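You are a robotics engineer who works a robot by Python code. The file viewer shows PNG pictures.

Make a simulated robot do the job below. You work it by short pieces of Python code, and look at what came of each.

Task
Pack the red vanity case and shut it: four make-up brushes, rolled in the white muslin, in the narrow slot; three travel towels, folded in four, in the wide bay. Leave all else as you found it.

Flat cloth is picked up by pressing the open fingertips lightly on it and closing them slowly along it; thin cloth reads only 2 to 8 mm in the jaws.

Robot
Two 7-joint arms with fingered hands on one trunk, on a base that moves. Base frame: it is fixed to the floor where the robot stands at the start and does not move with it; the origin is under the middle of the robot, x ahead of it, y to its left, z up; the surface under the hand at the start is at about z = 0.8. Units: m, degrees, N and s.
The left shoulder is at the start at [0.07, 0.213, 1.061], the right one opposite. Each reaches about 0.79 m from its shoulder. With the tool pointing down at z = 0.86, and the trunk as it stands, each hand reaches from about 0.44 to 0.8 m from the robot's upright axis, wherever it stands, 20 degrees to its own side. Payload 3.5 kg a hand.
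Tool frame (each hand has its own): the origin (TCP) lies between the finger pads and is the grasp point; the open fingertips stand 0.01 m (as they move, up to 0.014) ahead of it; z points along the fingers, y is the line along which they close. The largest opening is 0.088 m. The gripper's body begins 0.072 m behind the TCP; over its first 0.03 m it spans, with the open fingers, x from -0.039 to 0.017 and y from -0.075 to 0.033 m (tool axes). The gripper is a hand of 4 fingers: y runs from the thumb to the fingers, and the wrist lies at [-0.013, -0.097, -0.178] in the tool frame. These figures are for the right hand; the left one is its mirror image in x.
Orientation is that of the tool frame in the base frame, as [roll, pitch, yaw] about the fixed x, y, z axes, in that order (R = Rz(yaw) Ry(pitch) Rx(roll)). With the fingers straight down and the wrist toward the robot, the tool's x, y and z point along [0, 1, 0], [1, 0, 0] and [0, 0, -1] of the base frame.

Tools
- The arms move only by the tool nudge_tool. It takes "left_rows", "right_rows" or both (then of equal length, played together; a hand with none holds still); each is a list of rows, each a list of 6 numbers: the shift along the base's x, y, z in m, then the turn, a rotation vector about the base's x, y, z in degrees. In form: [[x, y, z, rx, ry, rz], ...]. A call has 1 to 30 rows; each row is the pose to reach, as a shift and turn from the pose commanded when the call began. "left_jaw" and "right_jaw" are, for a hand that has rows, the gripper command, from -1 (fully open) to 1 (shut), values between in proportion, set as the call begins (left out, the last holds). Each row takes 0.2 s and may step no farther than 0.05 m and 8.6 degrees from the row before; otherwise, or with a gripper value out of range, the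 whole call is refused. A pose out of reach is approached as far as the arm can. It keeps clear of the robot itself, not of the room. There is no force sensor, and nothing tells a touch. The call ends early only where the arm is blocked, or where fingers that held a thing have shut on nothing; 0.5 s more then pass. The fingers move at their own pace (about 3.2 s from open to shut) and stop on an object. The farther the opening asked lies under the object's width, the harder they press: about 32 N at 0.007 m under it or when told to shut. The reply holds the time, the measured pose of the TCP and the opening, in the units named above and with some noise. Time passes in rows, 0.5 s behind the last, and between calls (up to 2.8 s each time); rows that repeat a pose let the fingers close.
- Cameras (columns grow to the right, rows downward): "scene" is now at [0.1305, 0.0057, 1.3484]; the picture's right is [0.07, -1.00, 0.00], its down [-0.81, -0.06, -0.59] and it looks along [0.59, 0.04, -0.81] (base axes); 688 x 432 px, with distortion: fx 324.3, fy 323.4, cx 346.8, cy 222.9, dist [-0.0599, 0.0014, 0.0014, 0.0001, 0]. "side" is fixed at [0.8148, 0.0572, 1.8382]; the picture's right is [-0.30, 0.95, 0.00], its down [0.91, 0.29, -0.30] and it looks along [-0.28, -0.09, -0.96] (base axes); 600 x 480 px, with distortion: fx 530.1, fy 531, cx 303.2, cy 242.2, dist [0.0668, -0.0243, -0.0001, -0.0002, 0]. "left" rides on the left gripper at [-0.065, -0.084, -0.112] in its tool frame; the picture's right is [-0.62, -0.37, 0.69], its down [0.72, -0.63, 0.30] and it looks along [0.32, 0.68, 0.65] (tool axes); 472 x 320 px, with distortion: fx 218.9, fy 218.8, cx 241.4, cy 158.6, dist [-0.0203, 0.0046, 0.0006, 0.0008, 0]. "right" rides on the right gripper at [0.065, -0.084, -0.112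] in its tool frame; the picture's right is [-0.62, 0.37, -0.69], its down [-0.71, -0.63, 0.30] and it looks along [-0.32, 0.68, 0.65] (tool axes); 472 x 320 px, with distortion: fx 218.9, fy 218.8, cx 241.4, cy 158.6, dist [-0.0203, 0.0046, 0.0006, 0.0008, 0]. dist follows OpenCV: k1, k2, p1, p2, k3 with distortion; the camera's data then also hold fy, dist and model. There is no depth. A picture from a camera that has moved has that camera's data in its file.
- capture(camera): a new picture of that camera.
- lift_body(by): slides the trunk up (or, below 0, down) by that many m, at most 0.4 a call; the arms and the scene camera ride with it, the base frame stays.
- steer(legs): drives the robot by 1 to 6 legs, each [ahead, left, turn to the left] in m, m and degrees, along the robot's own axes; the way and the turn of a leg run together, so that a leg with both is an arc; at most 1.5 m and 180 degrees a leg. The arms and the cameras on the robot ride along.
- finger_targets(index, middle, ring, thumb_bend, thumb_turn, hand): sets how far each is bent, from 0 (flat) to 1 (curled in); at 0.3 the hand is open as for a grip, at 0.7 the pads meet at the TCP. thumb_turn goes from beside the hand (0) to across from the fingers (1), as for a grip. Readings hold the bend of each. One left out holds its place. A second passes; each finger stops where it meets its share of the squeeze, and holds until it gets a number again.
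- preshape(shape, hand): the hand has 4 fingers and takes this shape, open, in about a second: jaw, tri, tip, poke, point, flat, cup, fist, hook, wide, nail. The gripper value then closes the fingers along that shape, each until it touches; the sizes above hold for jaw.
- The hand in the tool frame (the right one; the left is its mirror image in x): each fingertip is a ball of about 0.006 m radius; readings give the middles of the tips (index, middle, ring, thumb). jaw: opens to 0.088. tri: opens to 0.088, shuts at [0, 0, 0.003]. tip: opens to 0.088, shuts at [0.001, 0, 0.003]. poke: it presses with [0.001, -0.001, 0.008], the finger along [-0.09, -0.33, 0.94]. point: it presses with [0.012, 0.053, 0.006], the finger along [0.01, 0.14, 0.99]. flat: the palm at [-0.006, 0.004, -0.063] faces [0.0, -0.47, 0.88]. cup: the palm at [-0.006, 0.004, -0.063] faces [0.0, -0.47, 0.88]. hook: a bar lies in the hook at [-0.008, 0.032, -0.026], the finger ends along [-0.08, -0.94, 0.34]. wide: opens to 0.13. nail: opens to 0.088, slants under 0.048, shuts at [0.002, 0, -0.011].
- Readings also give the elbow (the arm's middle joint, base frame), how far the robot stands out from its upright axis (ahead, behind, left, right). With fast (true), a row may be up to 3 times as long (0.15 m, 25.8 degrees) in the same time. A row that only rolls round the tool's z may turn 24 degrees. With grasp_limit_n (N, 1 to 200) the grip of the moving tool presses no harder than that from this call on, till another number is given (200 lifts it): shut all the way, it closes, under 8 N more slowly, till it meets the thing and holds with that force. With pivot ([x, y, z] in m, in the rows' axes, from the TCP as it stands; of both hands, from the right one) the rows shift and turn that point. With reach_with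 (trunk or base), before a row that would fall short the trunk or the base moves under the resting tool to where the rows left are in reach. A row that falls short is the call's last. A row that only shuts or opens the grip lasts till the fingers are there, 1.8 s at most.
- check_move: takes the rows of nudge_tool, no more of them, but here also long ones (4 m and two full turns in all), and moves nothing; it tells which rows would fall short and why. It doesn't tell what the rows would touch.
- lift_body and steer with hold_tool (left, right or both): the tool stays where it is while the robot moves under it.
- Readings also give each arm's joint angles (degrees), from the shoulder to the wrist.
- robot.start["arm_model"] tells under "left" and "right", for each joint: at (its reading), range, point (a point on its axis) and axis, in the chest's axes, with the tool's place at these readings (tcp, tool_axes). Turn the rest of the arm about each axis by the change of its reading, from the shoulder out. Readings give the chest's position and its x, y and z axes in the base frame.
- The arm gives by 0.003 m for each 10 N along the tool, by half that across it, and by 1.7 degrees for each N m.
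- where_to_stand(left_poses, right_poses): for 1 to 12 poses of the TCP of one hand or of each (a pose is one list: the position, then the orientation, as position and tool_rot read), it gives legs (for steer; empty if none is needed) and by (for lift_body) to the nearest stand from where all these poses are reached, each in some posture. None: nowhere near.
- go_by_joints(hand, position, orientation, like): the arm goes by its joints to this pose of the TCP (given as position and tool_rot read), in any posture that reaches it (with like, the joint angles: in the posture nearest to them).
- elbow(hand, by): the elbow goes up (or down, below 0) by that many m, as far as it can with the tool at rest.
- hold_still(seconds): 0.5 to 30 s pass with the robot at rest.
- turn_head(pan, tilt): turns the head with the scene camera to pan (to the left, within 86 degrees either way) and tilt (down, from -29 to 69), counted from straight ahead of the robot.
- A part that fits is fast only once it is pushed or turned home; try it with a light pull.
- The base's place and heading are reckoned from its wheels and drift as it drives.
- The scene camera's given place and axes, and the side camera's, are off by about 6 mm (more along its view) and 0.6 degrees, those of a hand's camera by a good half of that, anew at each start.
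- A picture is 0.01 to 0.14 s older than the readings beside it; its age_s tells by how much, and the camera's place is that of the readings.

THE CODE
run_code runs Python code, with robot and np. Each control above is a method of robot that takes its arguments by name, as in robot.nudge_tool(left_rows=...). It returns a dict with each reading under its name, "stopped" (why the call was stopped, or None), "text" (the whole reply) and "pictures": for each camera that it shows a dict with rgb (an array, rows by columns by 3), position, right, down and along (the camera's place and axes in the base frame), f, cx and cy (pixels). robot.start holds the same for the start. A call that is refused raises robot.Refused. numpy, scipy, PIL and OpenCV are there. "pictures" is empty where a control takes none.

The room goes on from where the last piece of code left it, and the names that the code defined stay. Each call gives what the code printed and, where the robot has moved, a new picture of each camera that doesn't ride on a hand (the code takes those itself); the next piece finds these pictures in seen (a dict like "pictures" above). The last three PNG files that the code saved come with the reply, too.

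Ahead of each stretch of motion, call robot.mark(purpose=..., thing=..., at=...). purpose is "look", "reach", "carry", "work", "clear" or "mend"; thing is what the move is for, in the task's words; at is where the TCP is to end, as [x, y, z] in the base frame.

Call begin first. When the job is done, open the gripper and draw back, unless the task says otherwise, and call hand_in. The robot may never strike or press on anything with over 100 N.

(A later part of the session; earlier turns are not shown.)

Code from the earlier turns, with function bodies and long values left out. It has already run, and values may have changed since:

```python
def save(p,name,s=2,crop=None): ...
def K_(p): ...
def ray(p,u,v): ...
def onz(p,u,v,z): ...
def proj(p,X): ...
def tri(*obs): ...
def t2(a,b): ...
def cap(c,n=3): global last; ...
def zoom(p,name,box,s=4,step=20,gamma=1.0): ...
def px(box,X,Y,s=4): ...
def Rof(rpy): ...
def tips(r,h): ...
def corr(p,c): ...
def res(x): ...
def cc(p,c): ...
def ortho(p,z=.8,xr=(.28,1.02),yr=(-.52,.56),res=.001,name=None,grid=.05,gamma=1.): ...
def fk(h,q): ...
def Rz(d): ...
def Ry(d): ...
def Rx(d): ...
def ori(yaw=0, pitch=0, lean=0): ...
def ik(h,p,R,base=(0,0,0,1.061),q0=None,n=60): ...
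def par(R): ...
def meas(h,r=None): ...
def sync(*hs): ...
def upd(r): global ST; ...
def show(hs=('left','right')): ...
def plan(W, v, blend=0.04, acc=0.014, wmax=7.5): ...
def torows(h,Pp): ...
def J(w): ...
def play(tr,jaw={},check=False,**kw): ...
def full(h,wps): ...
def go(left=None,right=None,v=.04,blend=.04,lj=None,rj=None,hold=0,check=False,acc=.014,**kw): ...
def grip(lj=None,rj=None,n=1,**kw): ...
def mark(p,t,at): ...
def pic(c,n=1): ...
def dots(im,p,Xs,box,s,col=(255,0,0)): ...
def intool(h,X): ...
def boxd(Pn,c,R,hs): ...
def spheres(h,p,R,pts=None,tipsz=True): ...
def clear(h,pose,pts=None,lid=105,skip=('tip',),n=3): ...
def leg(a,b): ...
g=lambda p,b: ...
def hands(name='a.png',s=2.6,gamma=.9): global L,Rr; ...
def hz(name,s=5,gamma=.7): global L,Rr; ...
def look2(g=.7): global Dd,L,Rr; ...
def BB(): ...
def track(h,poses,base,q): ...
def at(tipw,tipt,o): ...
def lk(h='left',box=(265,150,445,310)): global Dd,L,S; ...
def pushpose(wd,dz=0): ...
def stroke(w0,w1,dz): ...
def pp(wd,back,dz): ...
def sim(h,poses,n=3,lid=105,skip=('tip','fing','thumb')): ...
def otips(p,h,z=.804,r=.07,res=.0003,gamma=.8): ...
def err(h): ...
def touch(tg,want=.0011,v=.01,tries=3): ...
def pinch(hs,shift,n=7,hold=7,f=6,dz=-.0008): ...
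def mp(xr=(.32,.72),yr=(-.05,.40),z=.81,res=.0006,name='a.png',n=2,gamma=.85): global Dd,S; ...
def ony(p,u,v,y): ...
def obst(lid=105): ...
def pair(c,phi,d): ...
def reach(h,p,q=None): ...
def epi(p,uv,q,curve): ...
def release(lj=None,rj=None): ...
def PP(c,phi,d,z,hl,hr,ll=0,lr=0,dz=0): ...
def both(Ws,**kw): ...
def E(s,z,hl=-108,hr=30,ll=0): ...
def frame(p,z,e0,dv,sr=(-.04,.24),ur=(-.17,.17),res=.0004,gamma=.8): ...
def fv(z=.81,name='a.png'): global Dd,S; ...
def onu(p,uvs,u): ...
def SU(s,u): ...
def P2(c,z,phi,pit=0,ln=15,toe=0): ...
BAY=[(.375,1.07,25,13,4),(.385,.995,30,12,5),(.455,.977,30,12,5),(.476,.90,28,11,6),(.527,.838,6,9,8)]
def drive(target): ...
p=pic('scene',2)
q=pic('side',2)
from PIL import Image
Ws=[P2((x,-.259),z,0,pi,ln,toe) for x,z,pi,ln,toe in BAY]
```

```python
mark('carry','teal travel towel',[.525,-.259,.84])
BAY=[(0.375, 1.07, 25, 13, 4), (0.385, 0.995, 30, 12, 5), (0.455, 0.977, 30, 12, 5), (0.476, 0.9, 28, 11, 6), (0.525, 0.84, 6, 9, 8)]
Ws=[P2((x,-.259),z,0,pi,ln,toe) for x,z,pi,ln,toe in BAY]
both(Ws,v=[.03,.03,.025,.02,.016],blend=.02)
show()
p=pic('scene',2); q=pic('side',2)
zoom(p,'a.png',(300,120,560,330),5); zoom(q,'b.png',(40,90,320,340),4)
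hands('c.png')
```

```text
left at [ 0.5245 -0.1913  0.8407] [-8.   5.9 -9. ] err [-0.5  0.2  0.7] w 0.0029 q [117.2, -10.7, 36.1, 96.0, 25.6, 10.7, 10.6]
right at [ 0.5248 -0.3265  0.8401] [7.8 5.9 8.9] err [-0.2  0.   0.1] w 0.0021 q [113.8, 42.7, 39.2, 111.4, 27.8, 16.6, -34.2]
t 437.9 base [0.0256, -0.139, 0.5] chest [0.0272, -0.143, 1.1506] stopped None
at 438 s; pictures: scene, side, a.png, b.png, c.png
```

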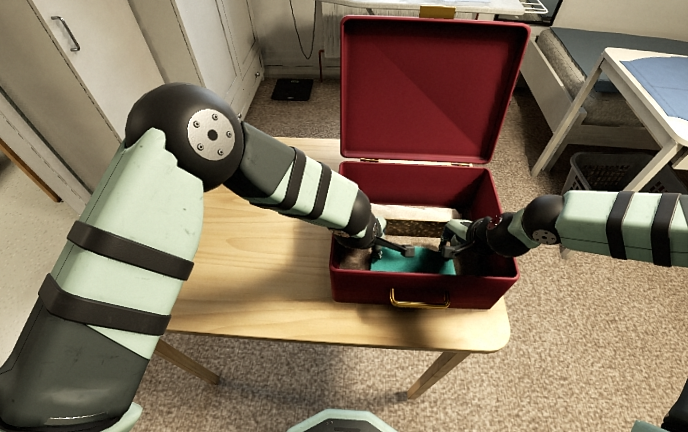

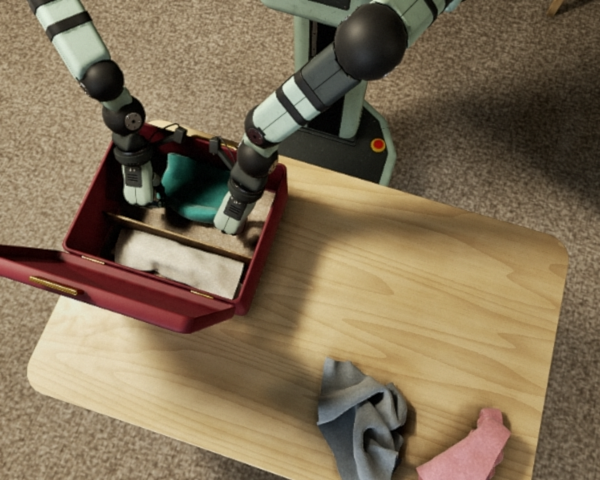

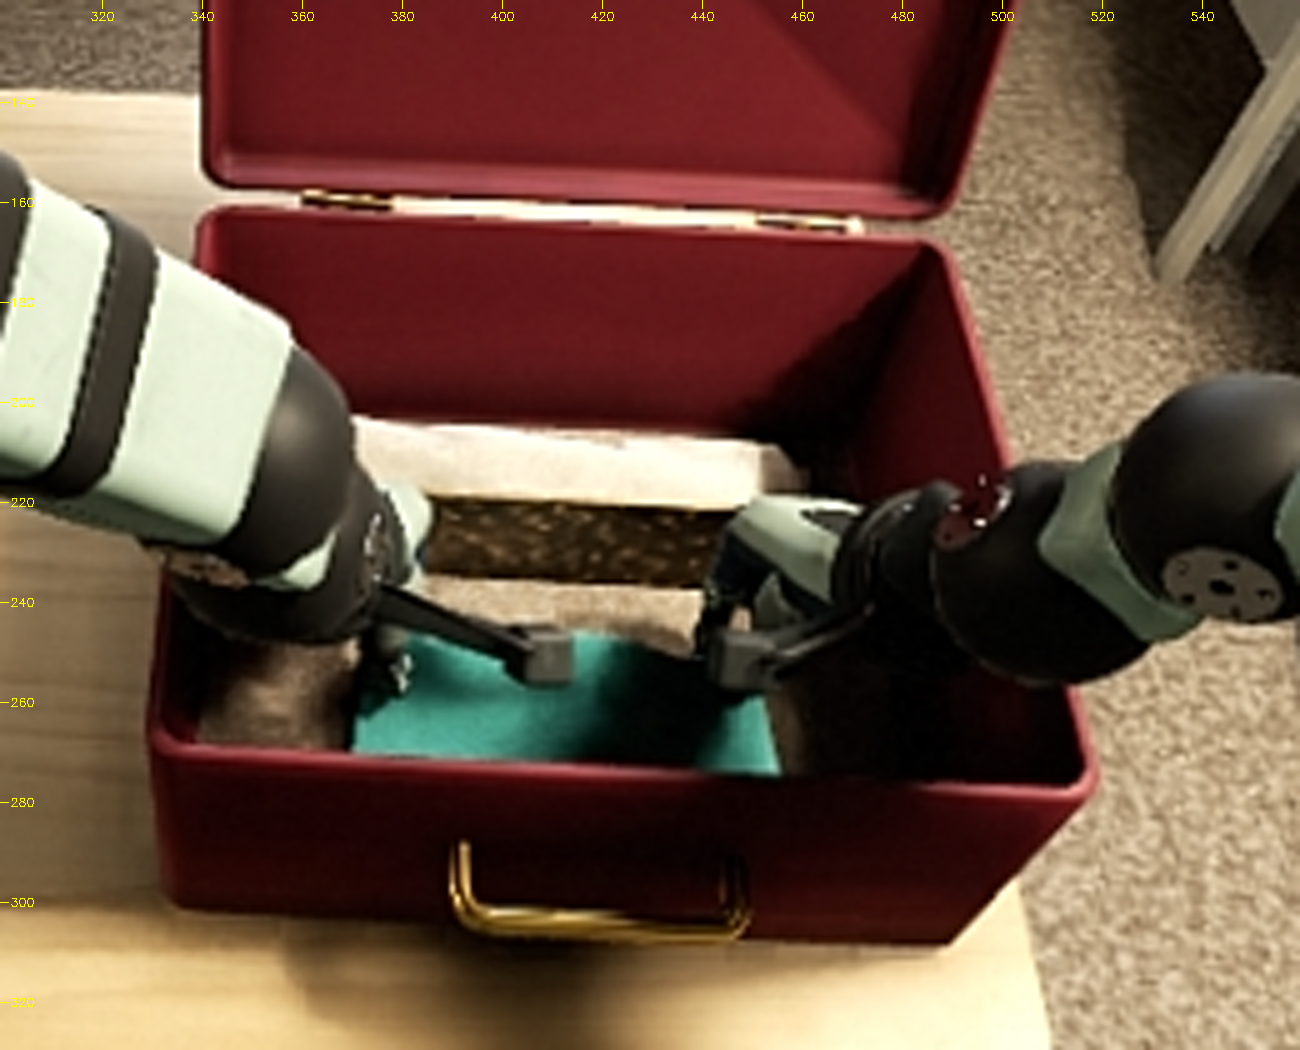

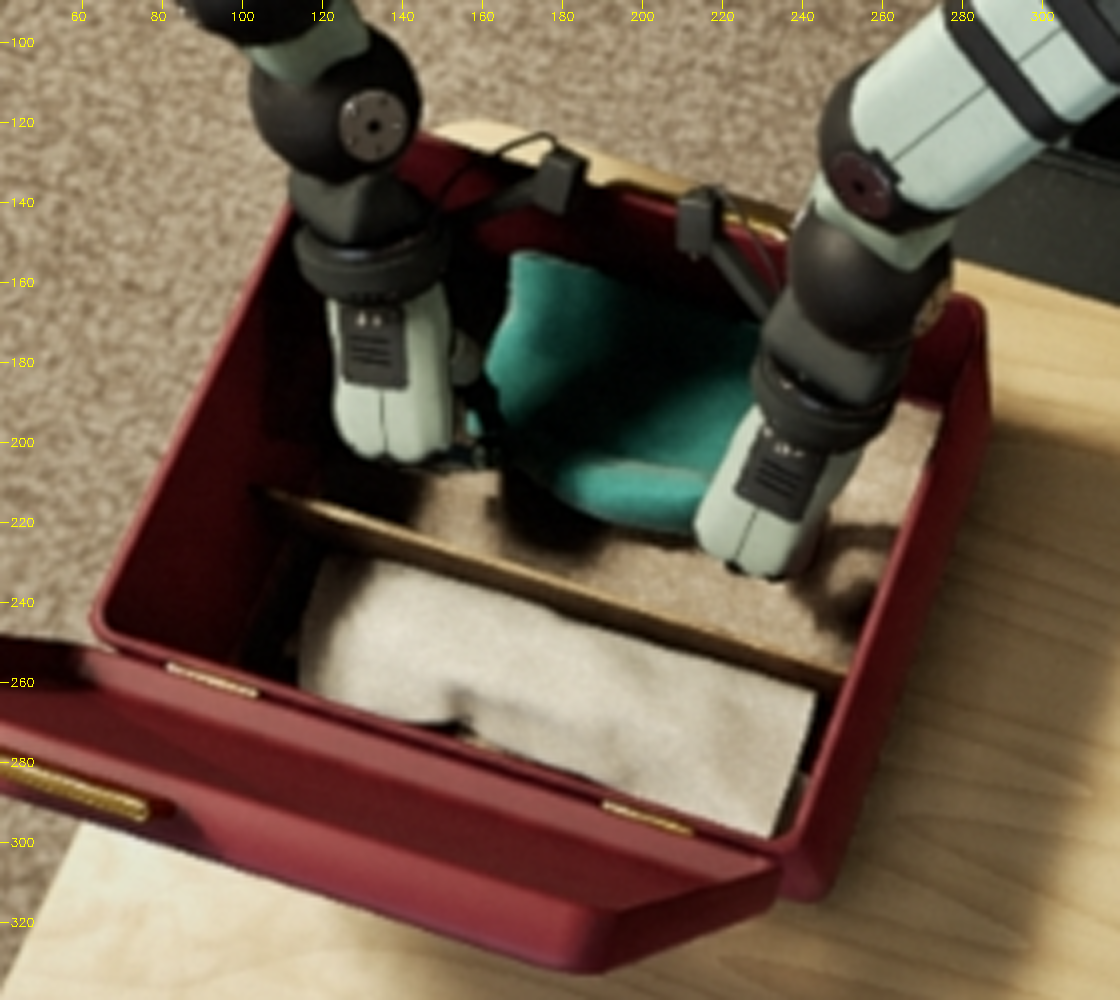

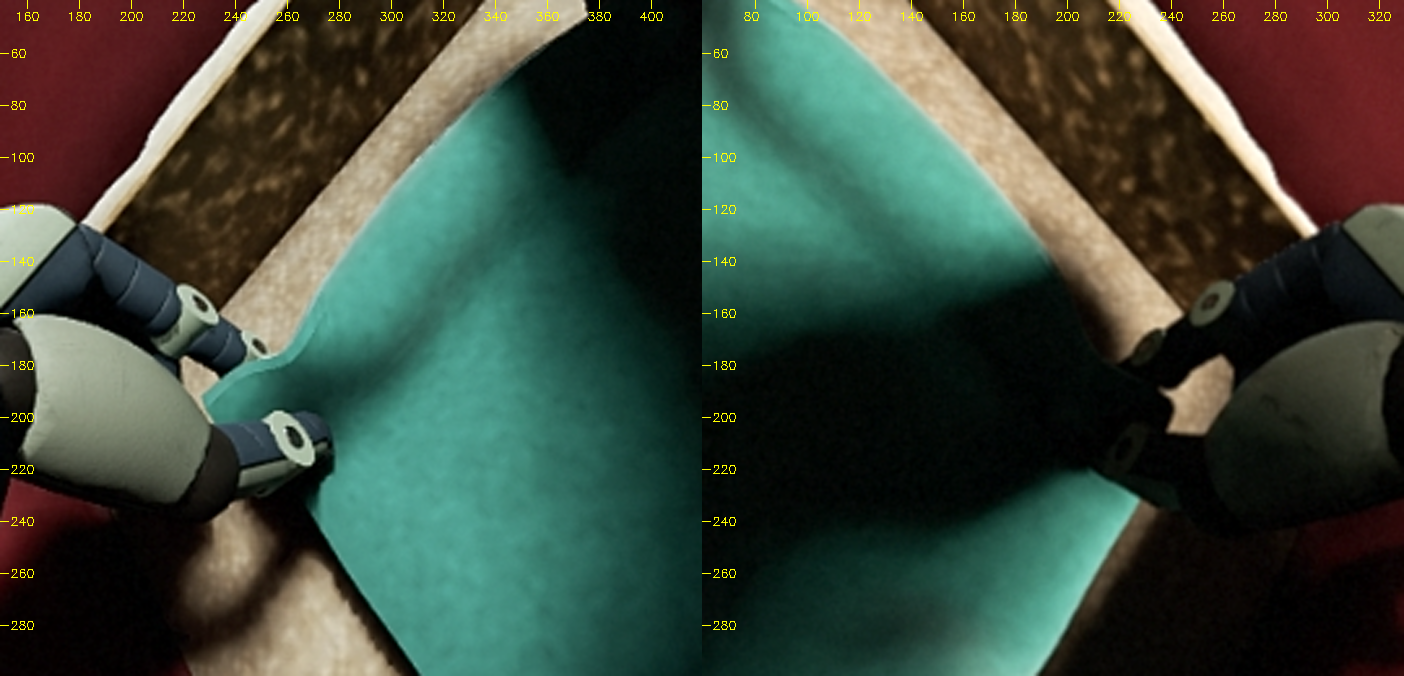

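```python
for z in (.81,.82,.83,.84,.85,.86): print(z,onz(q,168,152,z).round(3),onz(q,228,170,z).round(3))
l=pic('left',2); r=pic('right',2)
Image.fromarray(np.concatenate([l['rgb'],r['rgb']],1)).resize((1888,640)).save('c.png')
for x in (.535,.545,.555,.565):
  for z in (.835,.845,.855,.865):
    best=[]
    for pi in range(-20,31,4):
      for toe in (0,8,16,24):
        w=P2((x,-.259),z,0,pi,9,toe)
        c=min(clear('left',np.array(w[0]),None,105,(),1)[0],clear('right',np.array(w[1]),None,105,(),1)[0])
        best.append((c,pi,toe))
    print(x,z,max(best))
```

```text
0.81 [ 0.403 -0.365  0.81 ] [ 0.403 -0.231  0.81 ]
0.82 [ 0.407 -0.361  0.82 ] [ 0.407 -0.228  0.82 ]
0.83 [ 0.411 -0.357  0.83 ] [ 0.411 -0.225  0.83 ]
0.84 [ 0.415 -0.353  0.84 ] [ 0.415 -0.223  0.84 ]
0.85 [ 0.419 -0.349  0.85 ] [ 0.419 -0.22   0.85 ]
0.86 [ 0.423 -0.345  0.86 ] [ 0.423 -0.217  0.86 ]
0.535 0.835 ((-0.001, 'div', 'fing'), -4, 0)
0.535 0.845 ((0.001, 'div', 'fing'), -4, 0)
0.535 0.855 ((0.006, 'div', 'fing'), -4, 0)
0.535 0.865 ((0.013, 'div', 'fing'), -4, 0)
0.545 0.835 ((-0.007, 'front', 'cam'), -12, 0)
0.545 0.845 ((-0.006, 'front', 'cam'), -12, 0)
0.545 0.855 ((0.001, 'div', 'fing'), -8, 0)
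0.545 0.865 ((0.009, 'div', 'fing'), -8, 0)
0.555 0.835 ((-0.013, 'div', 'fing'), -16, 0)
0.555 0.845 ((-0.008, 'div', 'fing'), -16, 0)
0.555 0.855 ((-0.002, 'front', 'cam'), -16, 0)
0.555 0.865 ((0.007, 'div', 'fing'), -12, 8)
0.565 0.835 ((-0.008, 'div', 'fing'), 28, 24)
0.565 0.845 ((-0.008, 'div', 'fing'), 28, 24)
0.565 0.855 ((-0.002, 'div', 'fing'), -20, 0)
0.565 0.865 ((0.005, 'div', 'tip'), -16, 8)
at 438 s; pictures: c.png
```

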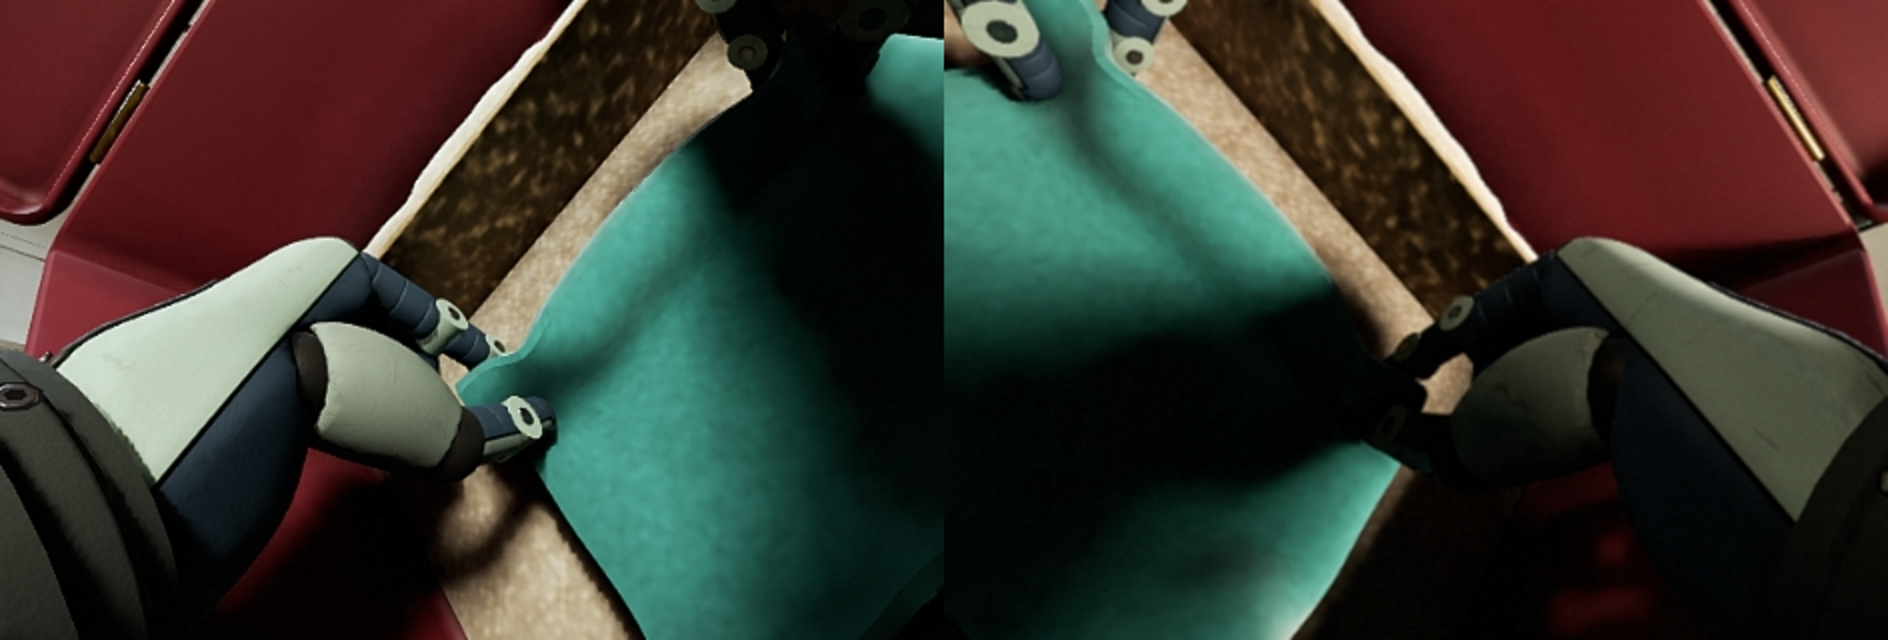

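```python
W2=[P2((.538,-.259),.864,0,-2,9,6),P2((.558,-.259),.872,0,-11,9,6)]
sim('left',[w[0] for w in W2],skip=()); sim('right',[w[1] for w in W2],skip=())
r=both(W2,check=True)
if 'every row' in r['text']:
    mark('carry','teal travel towel',[.558,-.259,.872])
    both(W2,v=.012,blend=.015)
    show()
    p=pic('scene',2); q=pic('side',2)
    zoom(p,'a.png',(300,120,560,330),4); zoom(q,'b.png',(40,90,320,340),4)
    l=pic('left',2); r=pic('right',2)
    Image.fromarray(np.concatenate([l['rgb'],r['rgb']],1)).resize((1888,640)).save('c.png')
```

```text
left [0.538, -0.192, 0.864, -6.0, -2.0, -9.0] e 0.0001 [120, -12, 37, 99, 29, 18, 15] elb [ 0.35 -0.    1.27] (0.0, 'div', 'fing')
left [0.558, -0.192, 0.872, -6.0, -11.0, -9.0] e 0.0002 [119, -14, 35, 99, 30, 28, 16] elb [ 0.35 -0.01  1.27] (0.008, 'div', 'fing')
right [0.538, -0.326, 0.864, 6.0, -2.0, 9.0] e 0.0001 [115, 46, 39, 115, 25, 24, -36] elb [ 0.31 -0.55  1.22] (0.0, 'div', 'fing')
right [0.558, -0.326, 0.872, 6.0, -11.0, 9.0] e 0.0 [113, 49, 38, 116, 15, 32, -45] elb [ 0.3  -0.56  1.21] (0.008, 'div', 'fing')
5 rows; every row is in reach
left fingertips at the last pose, as now bent (base frame): [[0.563, -0.196, 0.87], [0.549, -0.176, 0.918], [0.548, -0.161, 0.922], [0.545, -0.193, 0.868]]
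right fingertips at the last pose, as now bent (base frame): [[0.563, -0.319, 0.87], [0.548, -0.342, 0.918], [0.548, -0.357, 0.922], [0.547, -0.327, 0.868]]
left at [ 0.5577 -0.1915  0.8725] [ -6.2 -11.1  -8.8] err [-0.3  0.   0.5] w 0.0029 q [120.0, -13.2, 35.4, 100.4, 29.4, 29.1, 16.3]
right at [ 0.5574 -0.3267  0.8719] [  6.  -11.1   8.9] err [-0.6 -0.2 -0.1] w 0.0021 q [113.1, 48.7, 39.2, 116.4, 15.4, 32.9, -44.4]
t 440.1 base [0.0256, -0.139, 0.5] chest [0.0272, -0.1433, 1.1505] stopped None
at 440 s; pictures: scene, side, a.png, b.png, c.png
```

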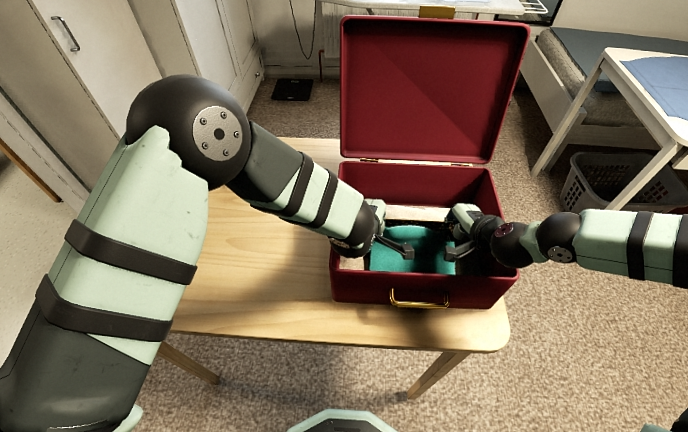

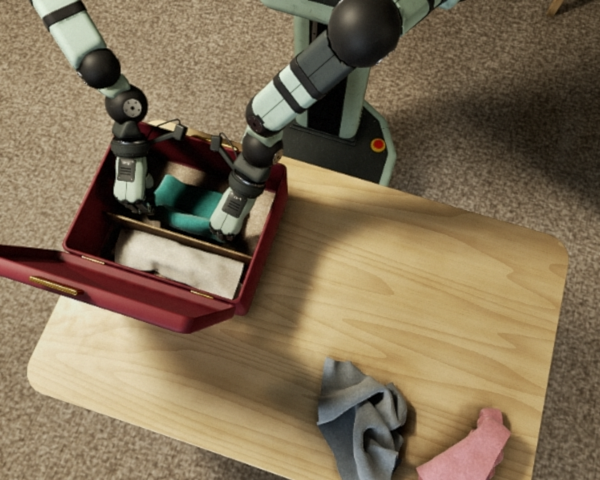

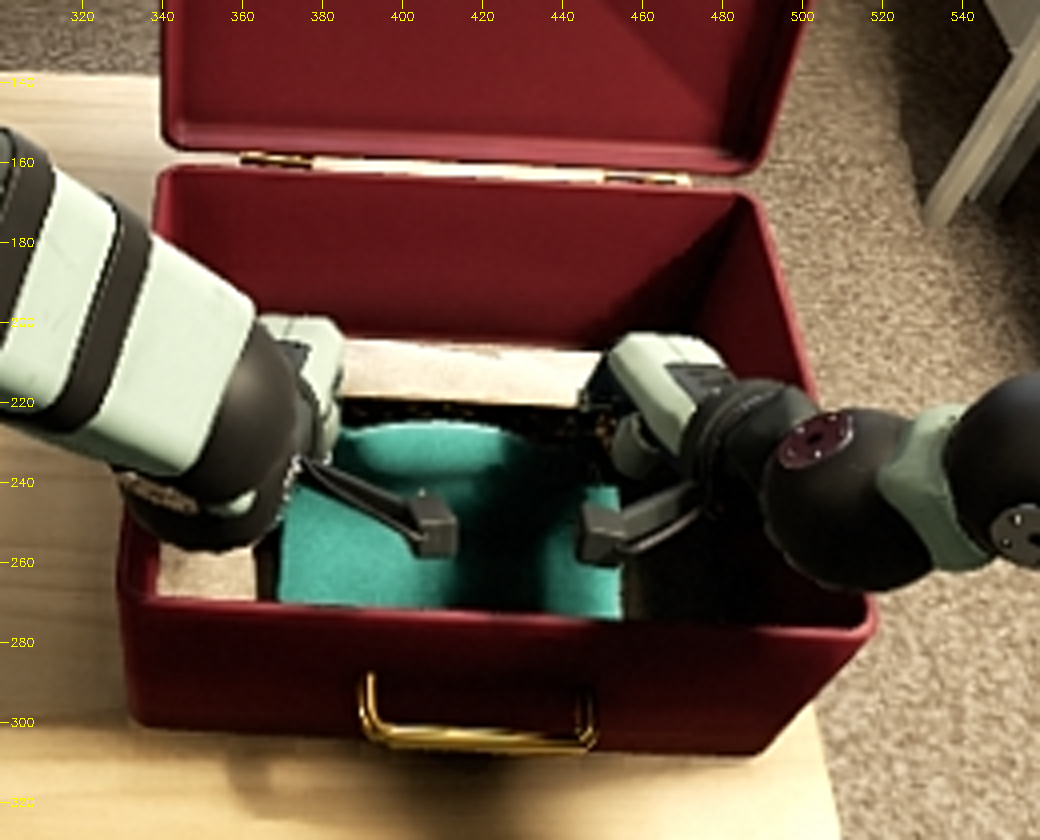

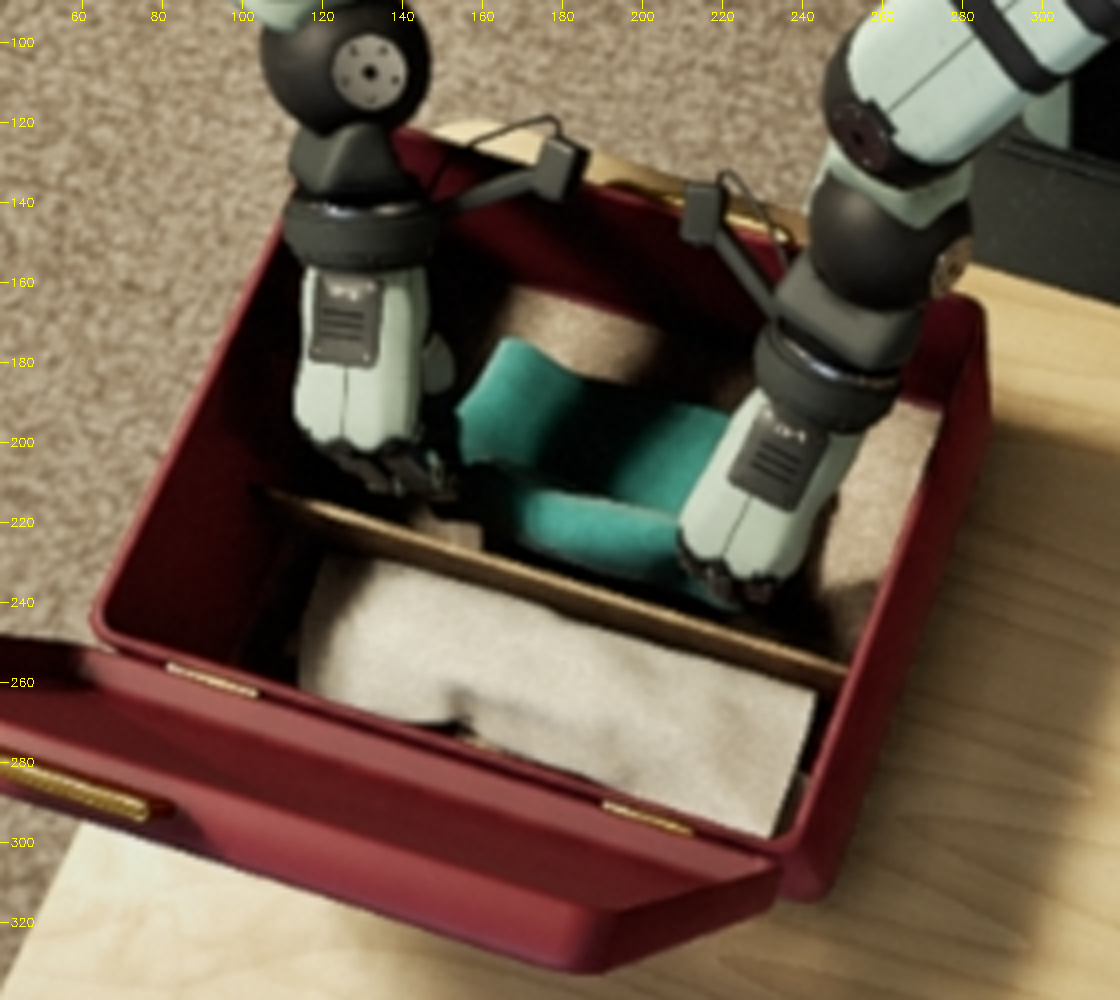

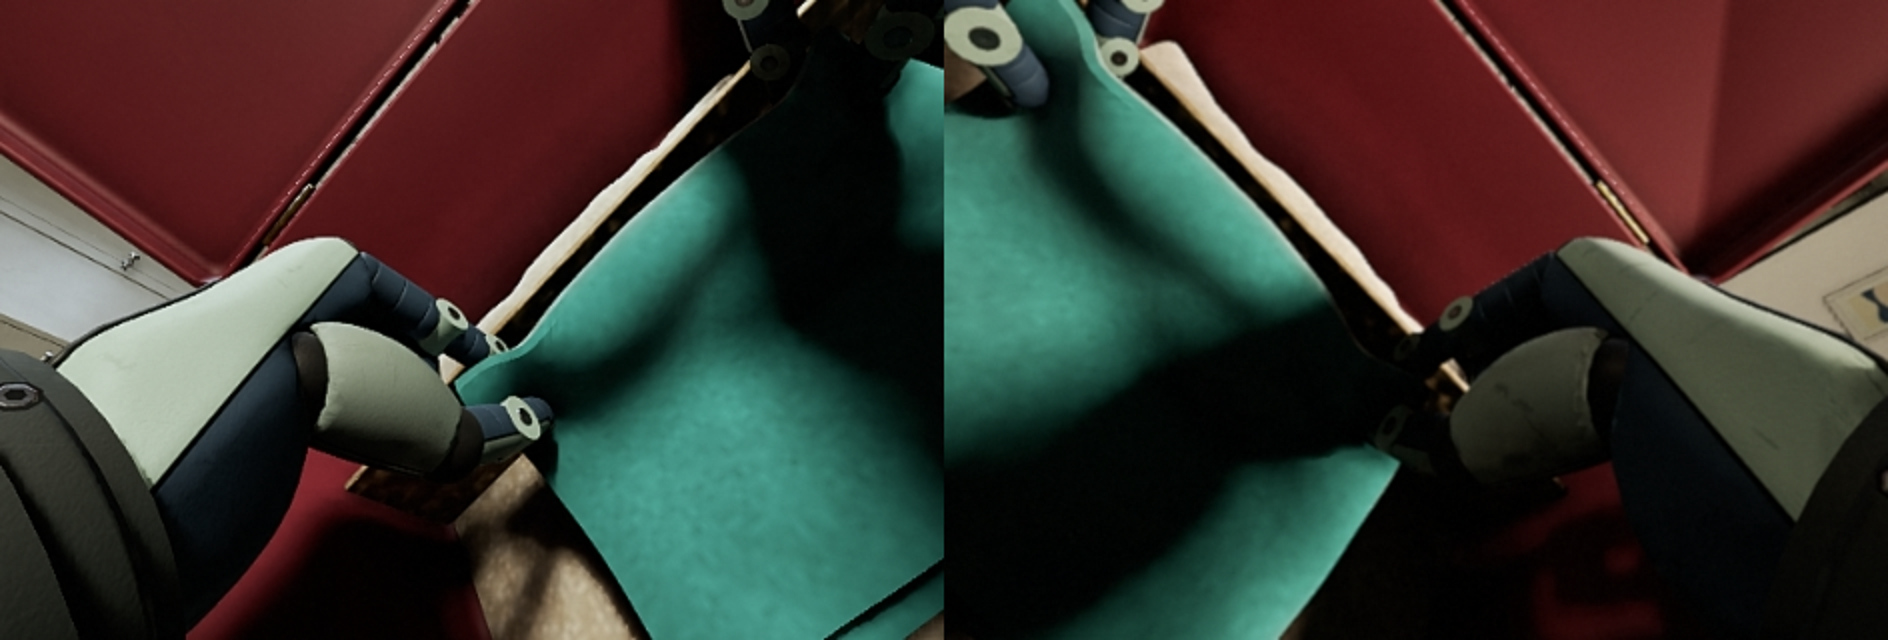

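```python
both([P2((.549,-.259),.861,0,-8,9,6)],v=.01)
mark('clear','teal travel towel',[.50,-.259,1.06])
release(J(.036),J(.036))
show()
W3=[P2((.543,-.259),.92,0,0,11,6)]
W3.append(([.49,-.16,1.06,-4,12,-14],[.49,-.35,1.06,4,12,14]))
both(W3,v=[.025,.045])
show()
p=pic('scene',2); q=pic('side',2)
zoom(p,'a.png',(300,120,560,330),4); zoom(q,'b.png',(40,90,320,340),4)
l=pic('left',2); r=pic('right',2)
Image.fromarray(np.concatenate([l['rgb'],r['rgb']],1)).resize((1888,640)).save('c.png')
```

```text
left at [ 0.5485 -0.1912  0.861 ] [-6.1 -8.2 -9.2] err [-0.5  0.3  0. ] w 0.0372 q [119.0, -13.0, 35.4, 100.4, 28.8, 27.2, 16.1]
right at [ 0.549  -0.3261  0.8607] [ 6.  -8.3  9.2] err [ 0.   0.4 -0.3] w 0.0364 q [112.6, 47.9, 39.0, 116.2, 17.1, 31.4, -42.4]
t 442.1 base [0.0256, -0.139, 0.5] chest [0.0273, -0.1431, 1.1505] stopped None
left at [ 0.4898 -0.1601  1.0605] [ -4.1  12.  -13.9] err [-0.2 -0.1  0.5] w 0.0369 q [147.5, 7.0, 48.6, 107.0, 32.8, -19.1, 15.4]
right at [ 0.4898 -0.35    1.0601] [ 4.2 11.9 14. ] err [-0.2  0.   0.1] w 0.0364 q [148.3, 50.2, 46.7, 115.2, 54.9, -17.7, -22.5]
t 444.3 base [0.0255, -0.139, 0.5] chest [0.0267, -0.1427, 1.1502] stopped None
at 444 s; pictures: scene, side, a.png, b.png, c.png
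```

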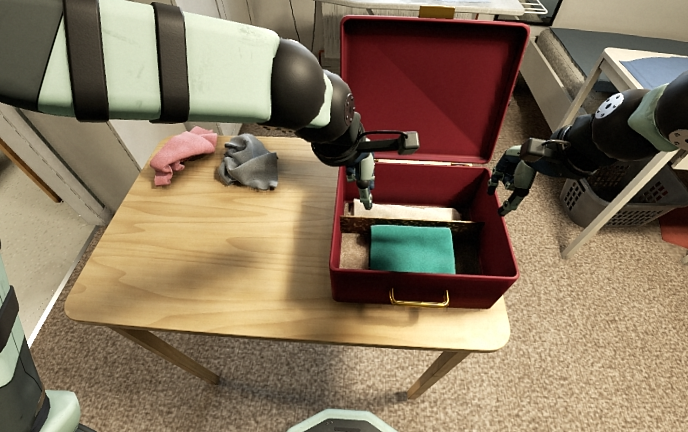

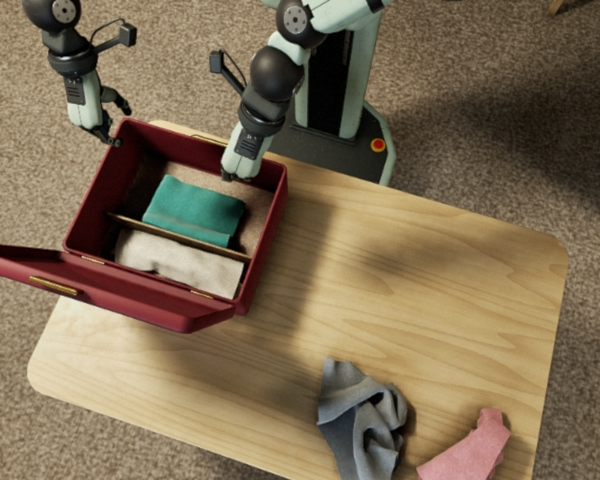

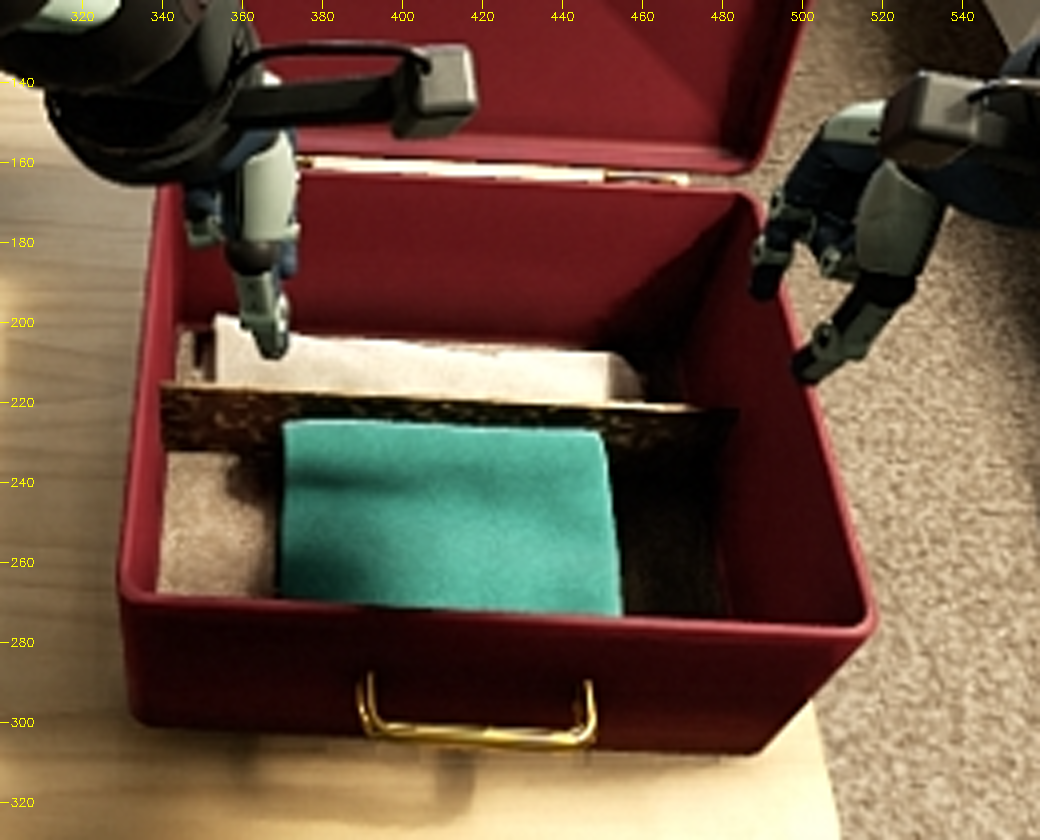

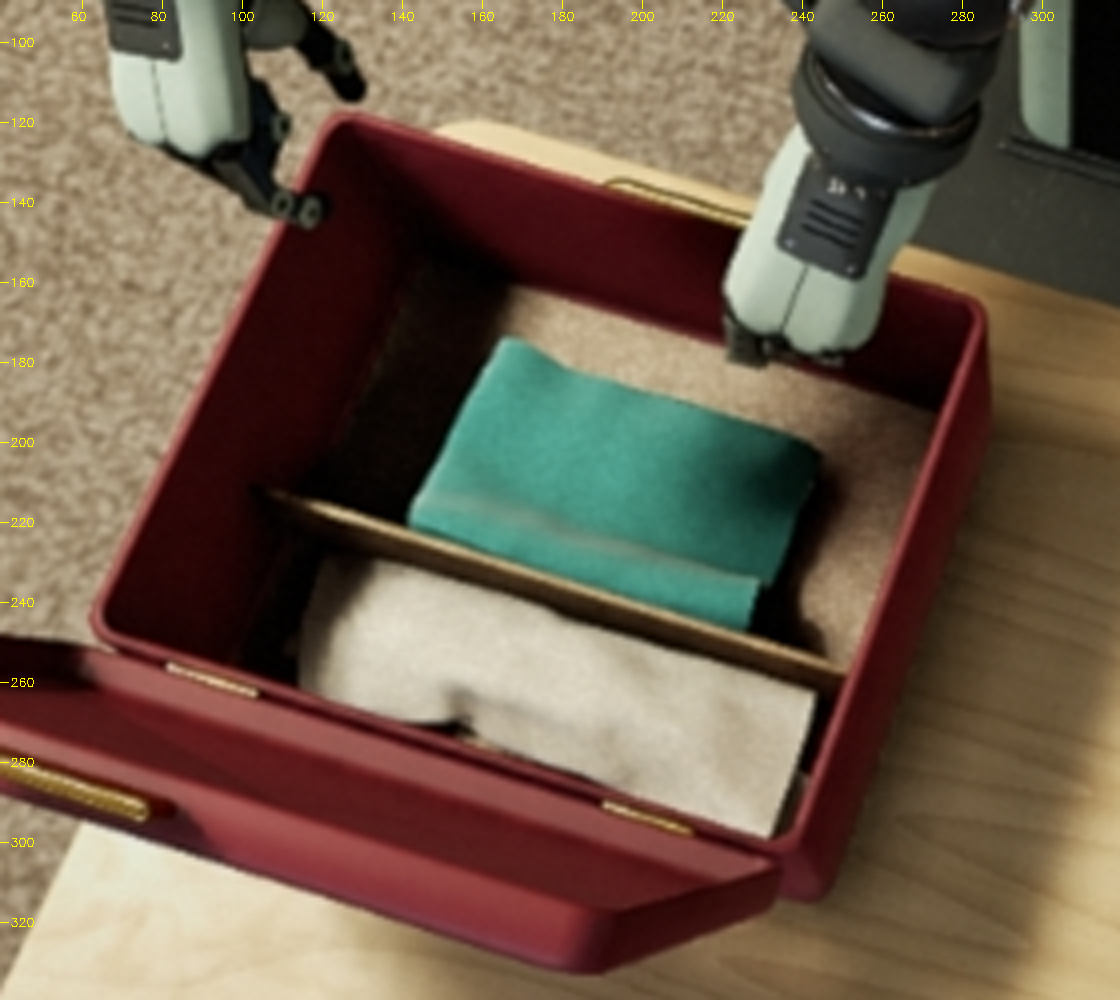

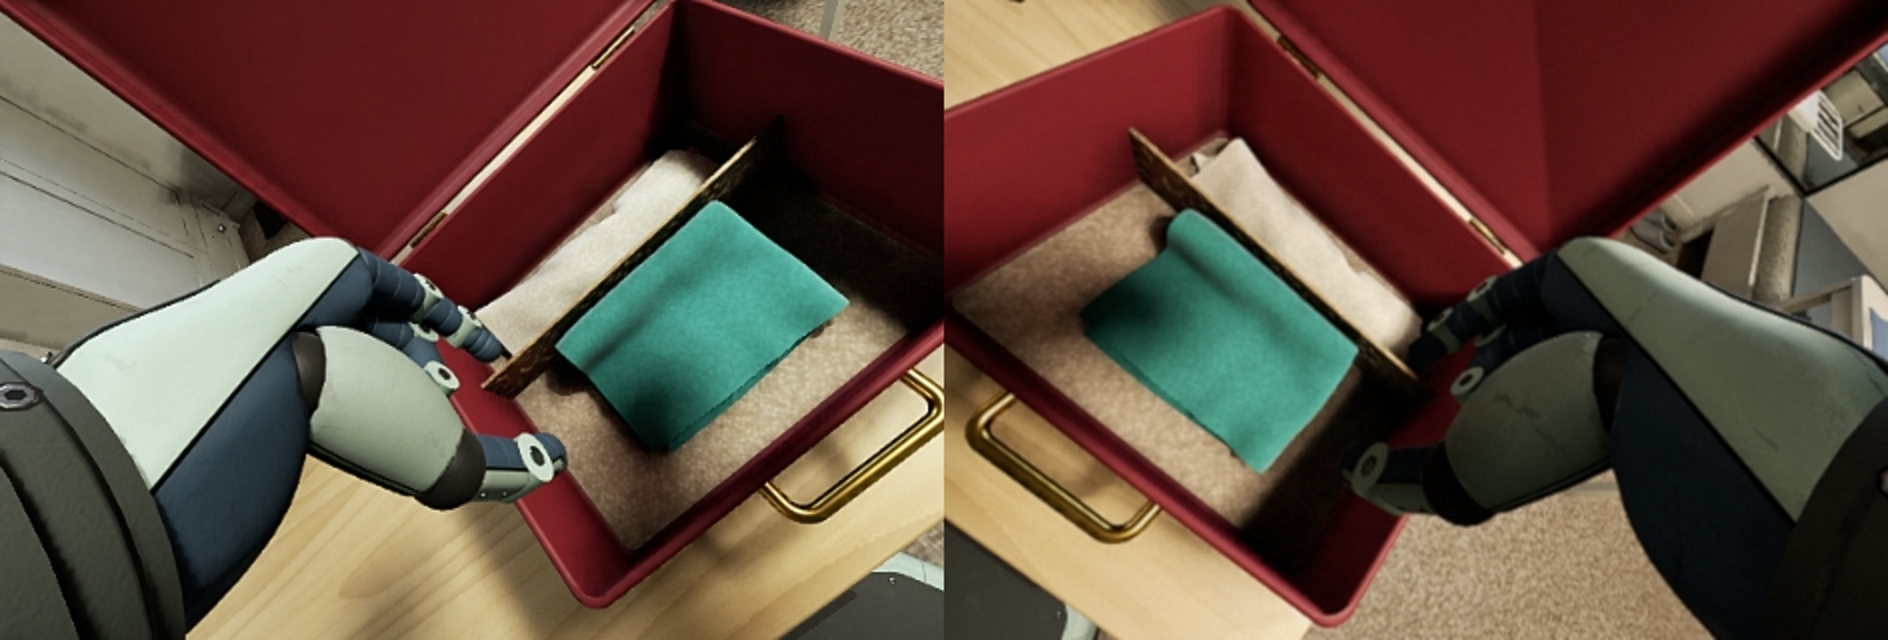

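```python
print('fold R',tri((l,719/2,201/2),(r,(1358-944)/2,348/2),(p,449.5,227.5)))
print('fold L',tri((l,557/2,347/2),(r,(1186-944)/2,209/2),(p,370.5,225)))
print('tail R',tri((l,849/2,301/2),(r,(1264-944)/2,471/2),(q,165.5,174)))
print('tail L',tri((l,665/2,450/2),(r,(1082-944)/2,312/2),(q,245,202)))
zoom(q,'b.png',(290,330,540,480),6); zoom(p,'a.png',(130,110,300,210),8)
```

```text
fold R (array([ 0.5777, -0.342 ,  0.8614]), [0.0047, 0.0045, 0.0027])
fold L (array([ 0.5745, -0.1699,  0.8582]), [0.0034, 0.0013, 0.0027])
tail R (array([ 0.4641, -0.3463,  0.8364]), [0.0015, 0.0066, 0.0059])
tail L (array([ 0.4683, -0.1755,  0.8255]), [0.0076, 0.0073, 0.0065])
at 444 s; pictures: b.png, a.png
```

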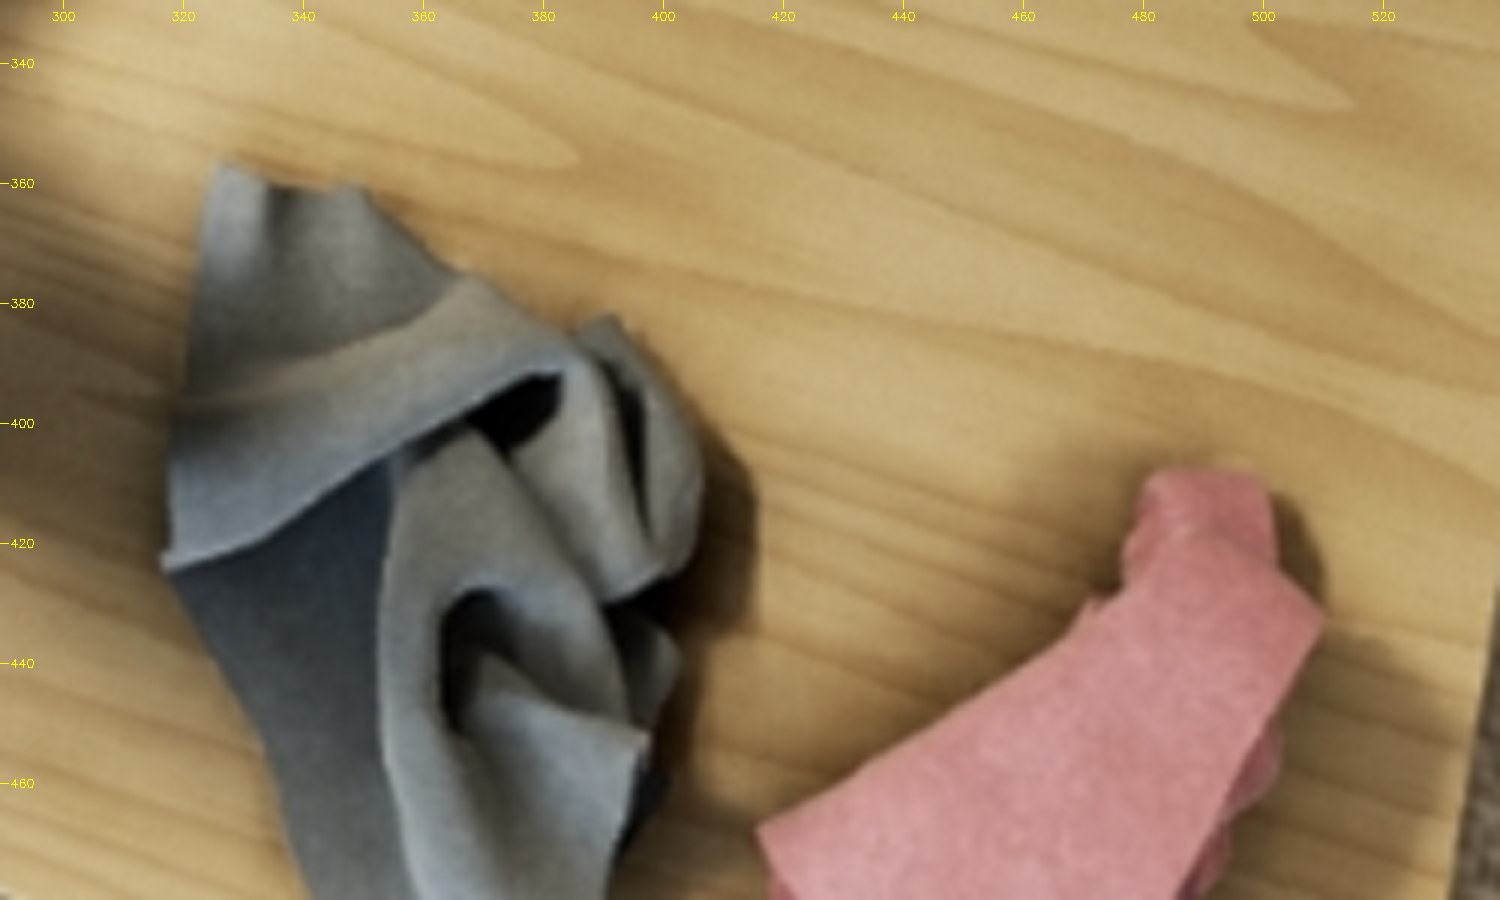

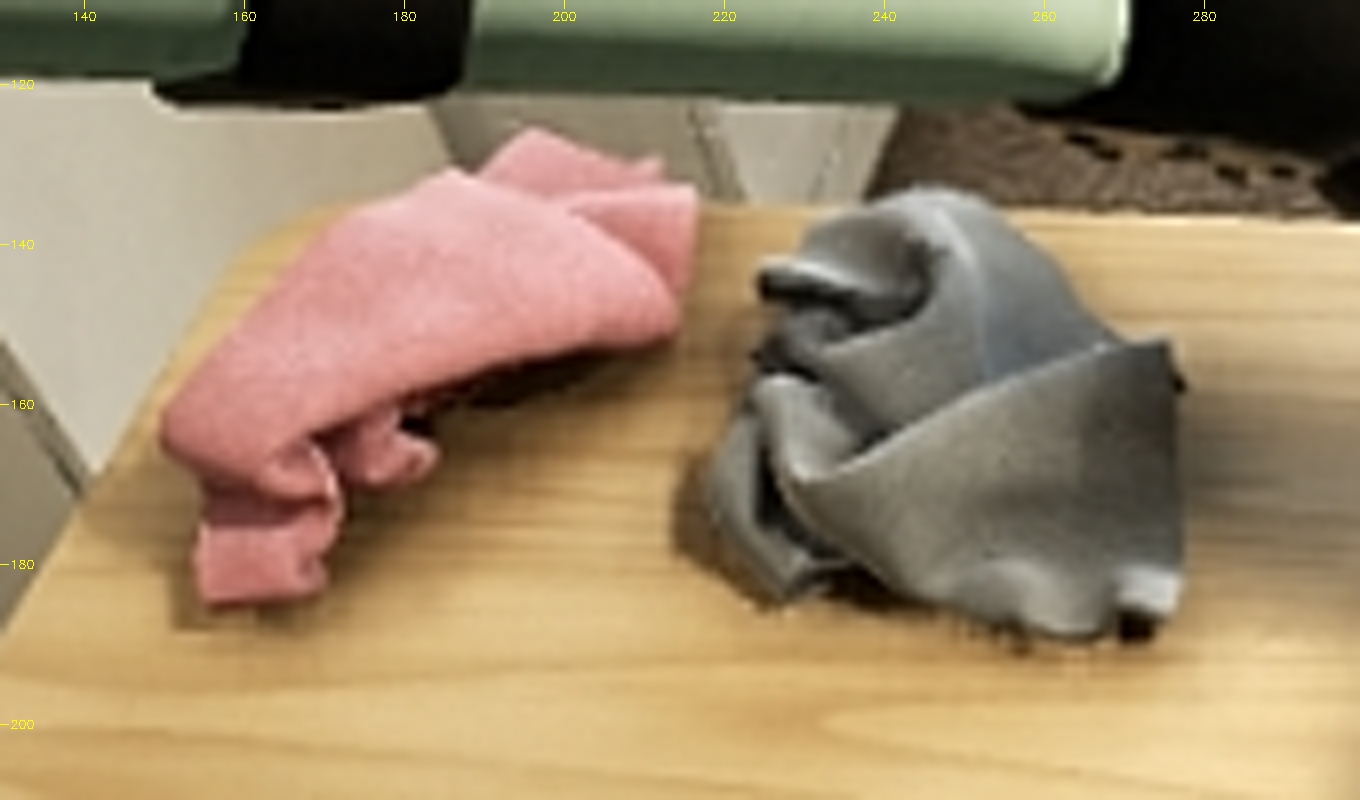

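```python
l=pic('left',4); r=pic('right',4)
zoom(l,'a.png',(250,70,450,250),6,gamma=.6); zoom(r,'b.png',(50,70,250,250),6,gamma=.6)
q=pic('side',4); zoom(q,'c.png',(120,160,270,270),9,gamma=.6)
```

```text
at 444 s; pictures: a.png, b.png, c.png
```

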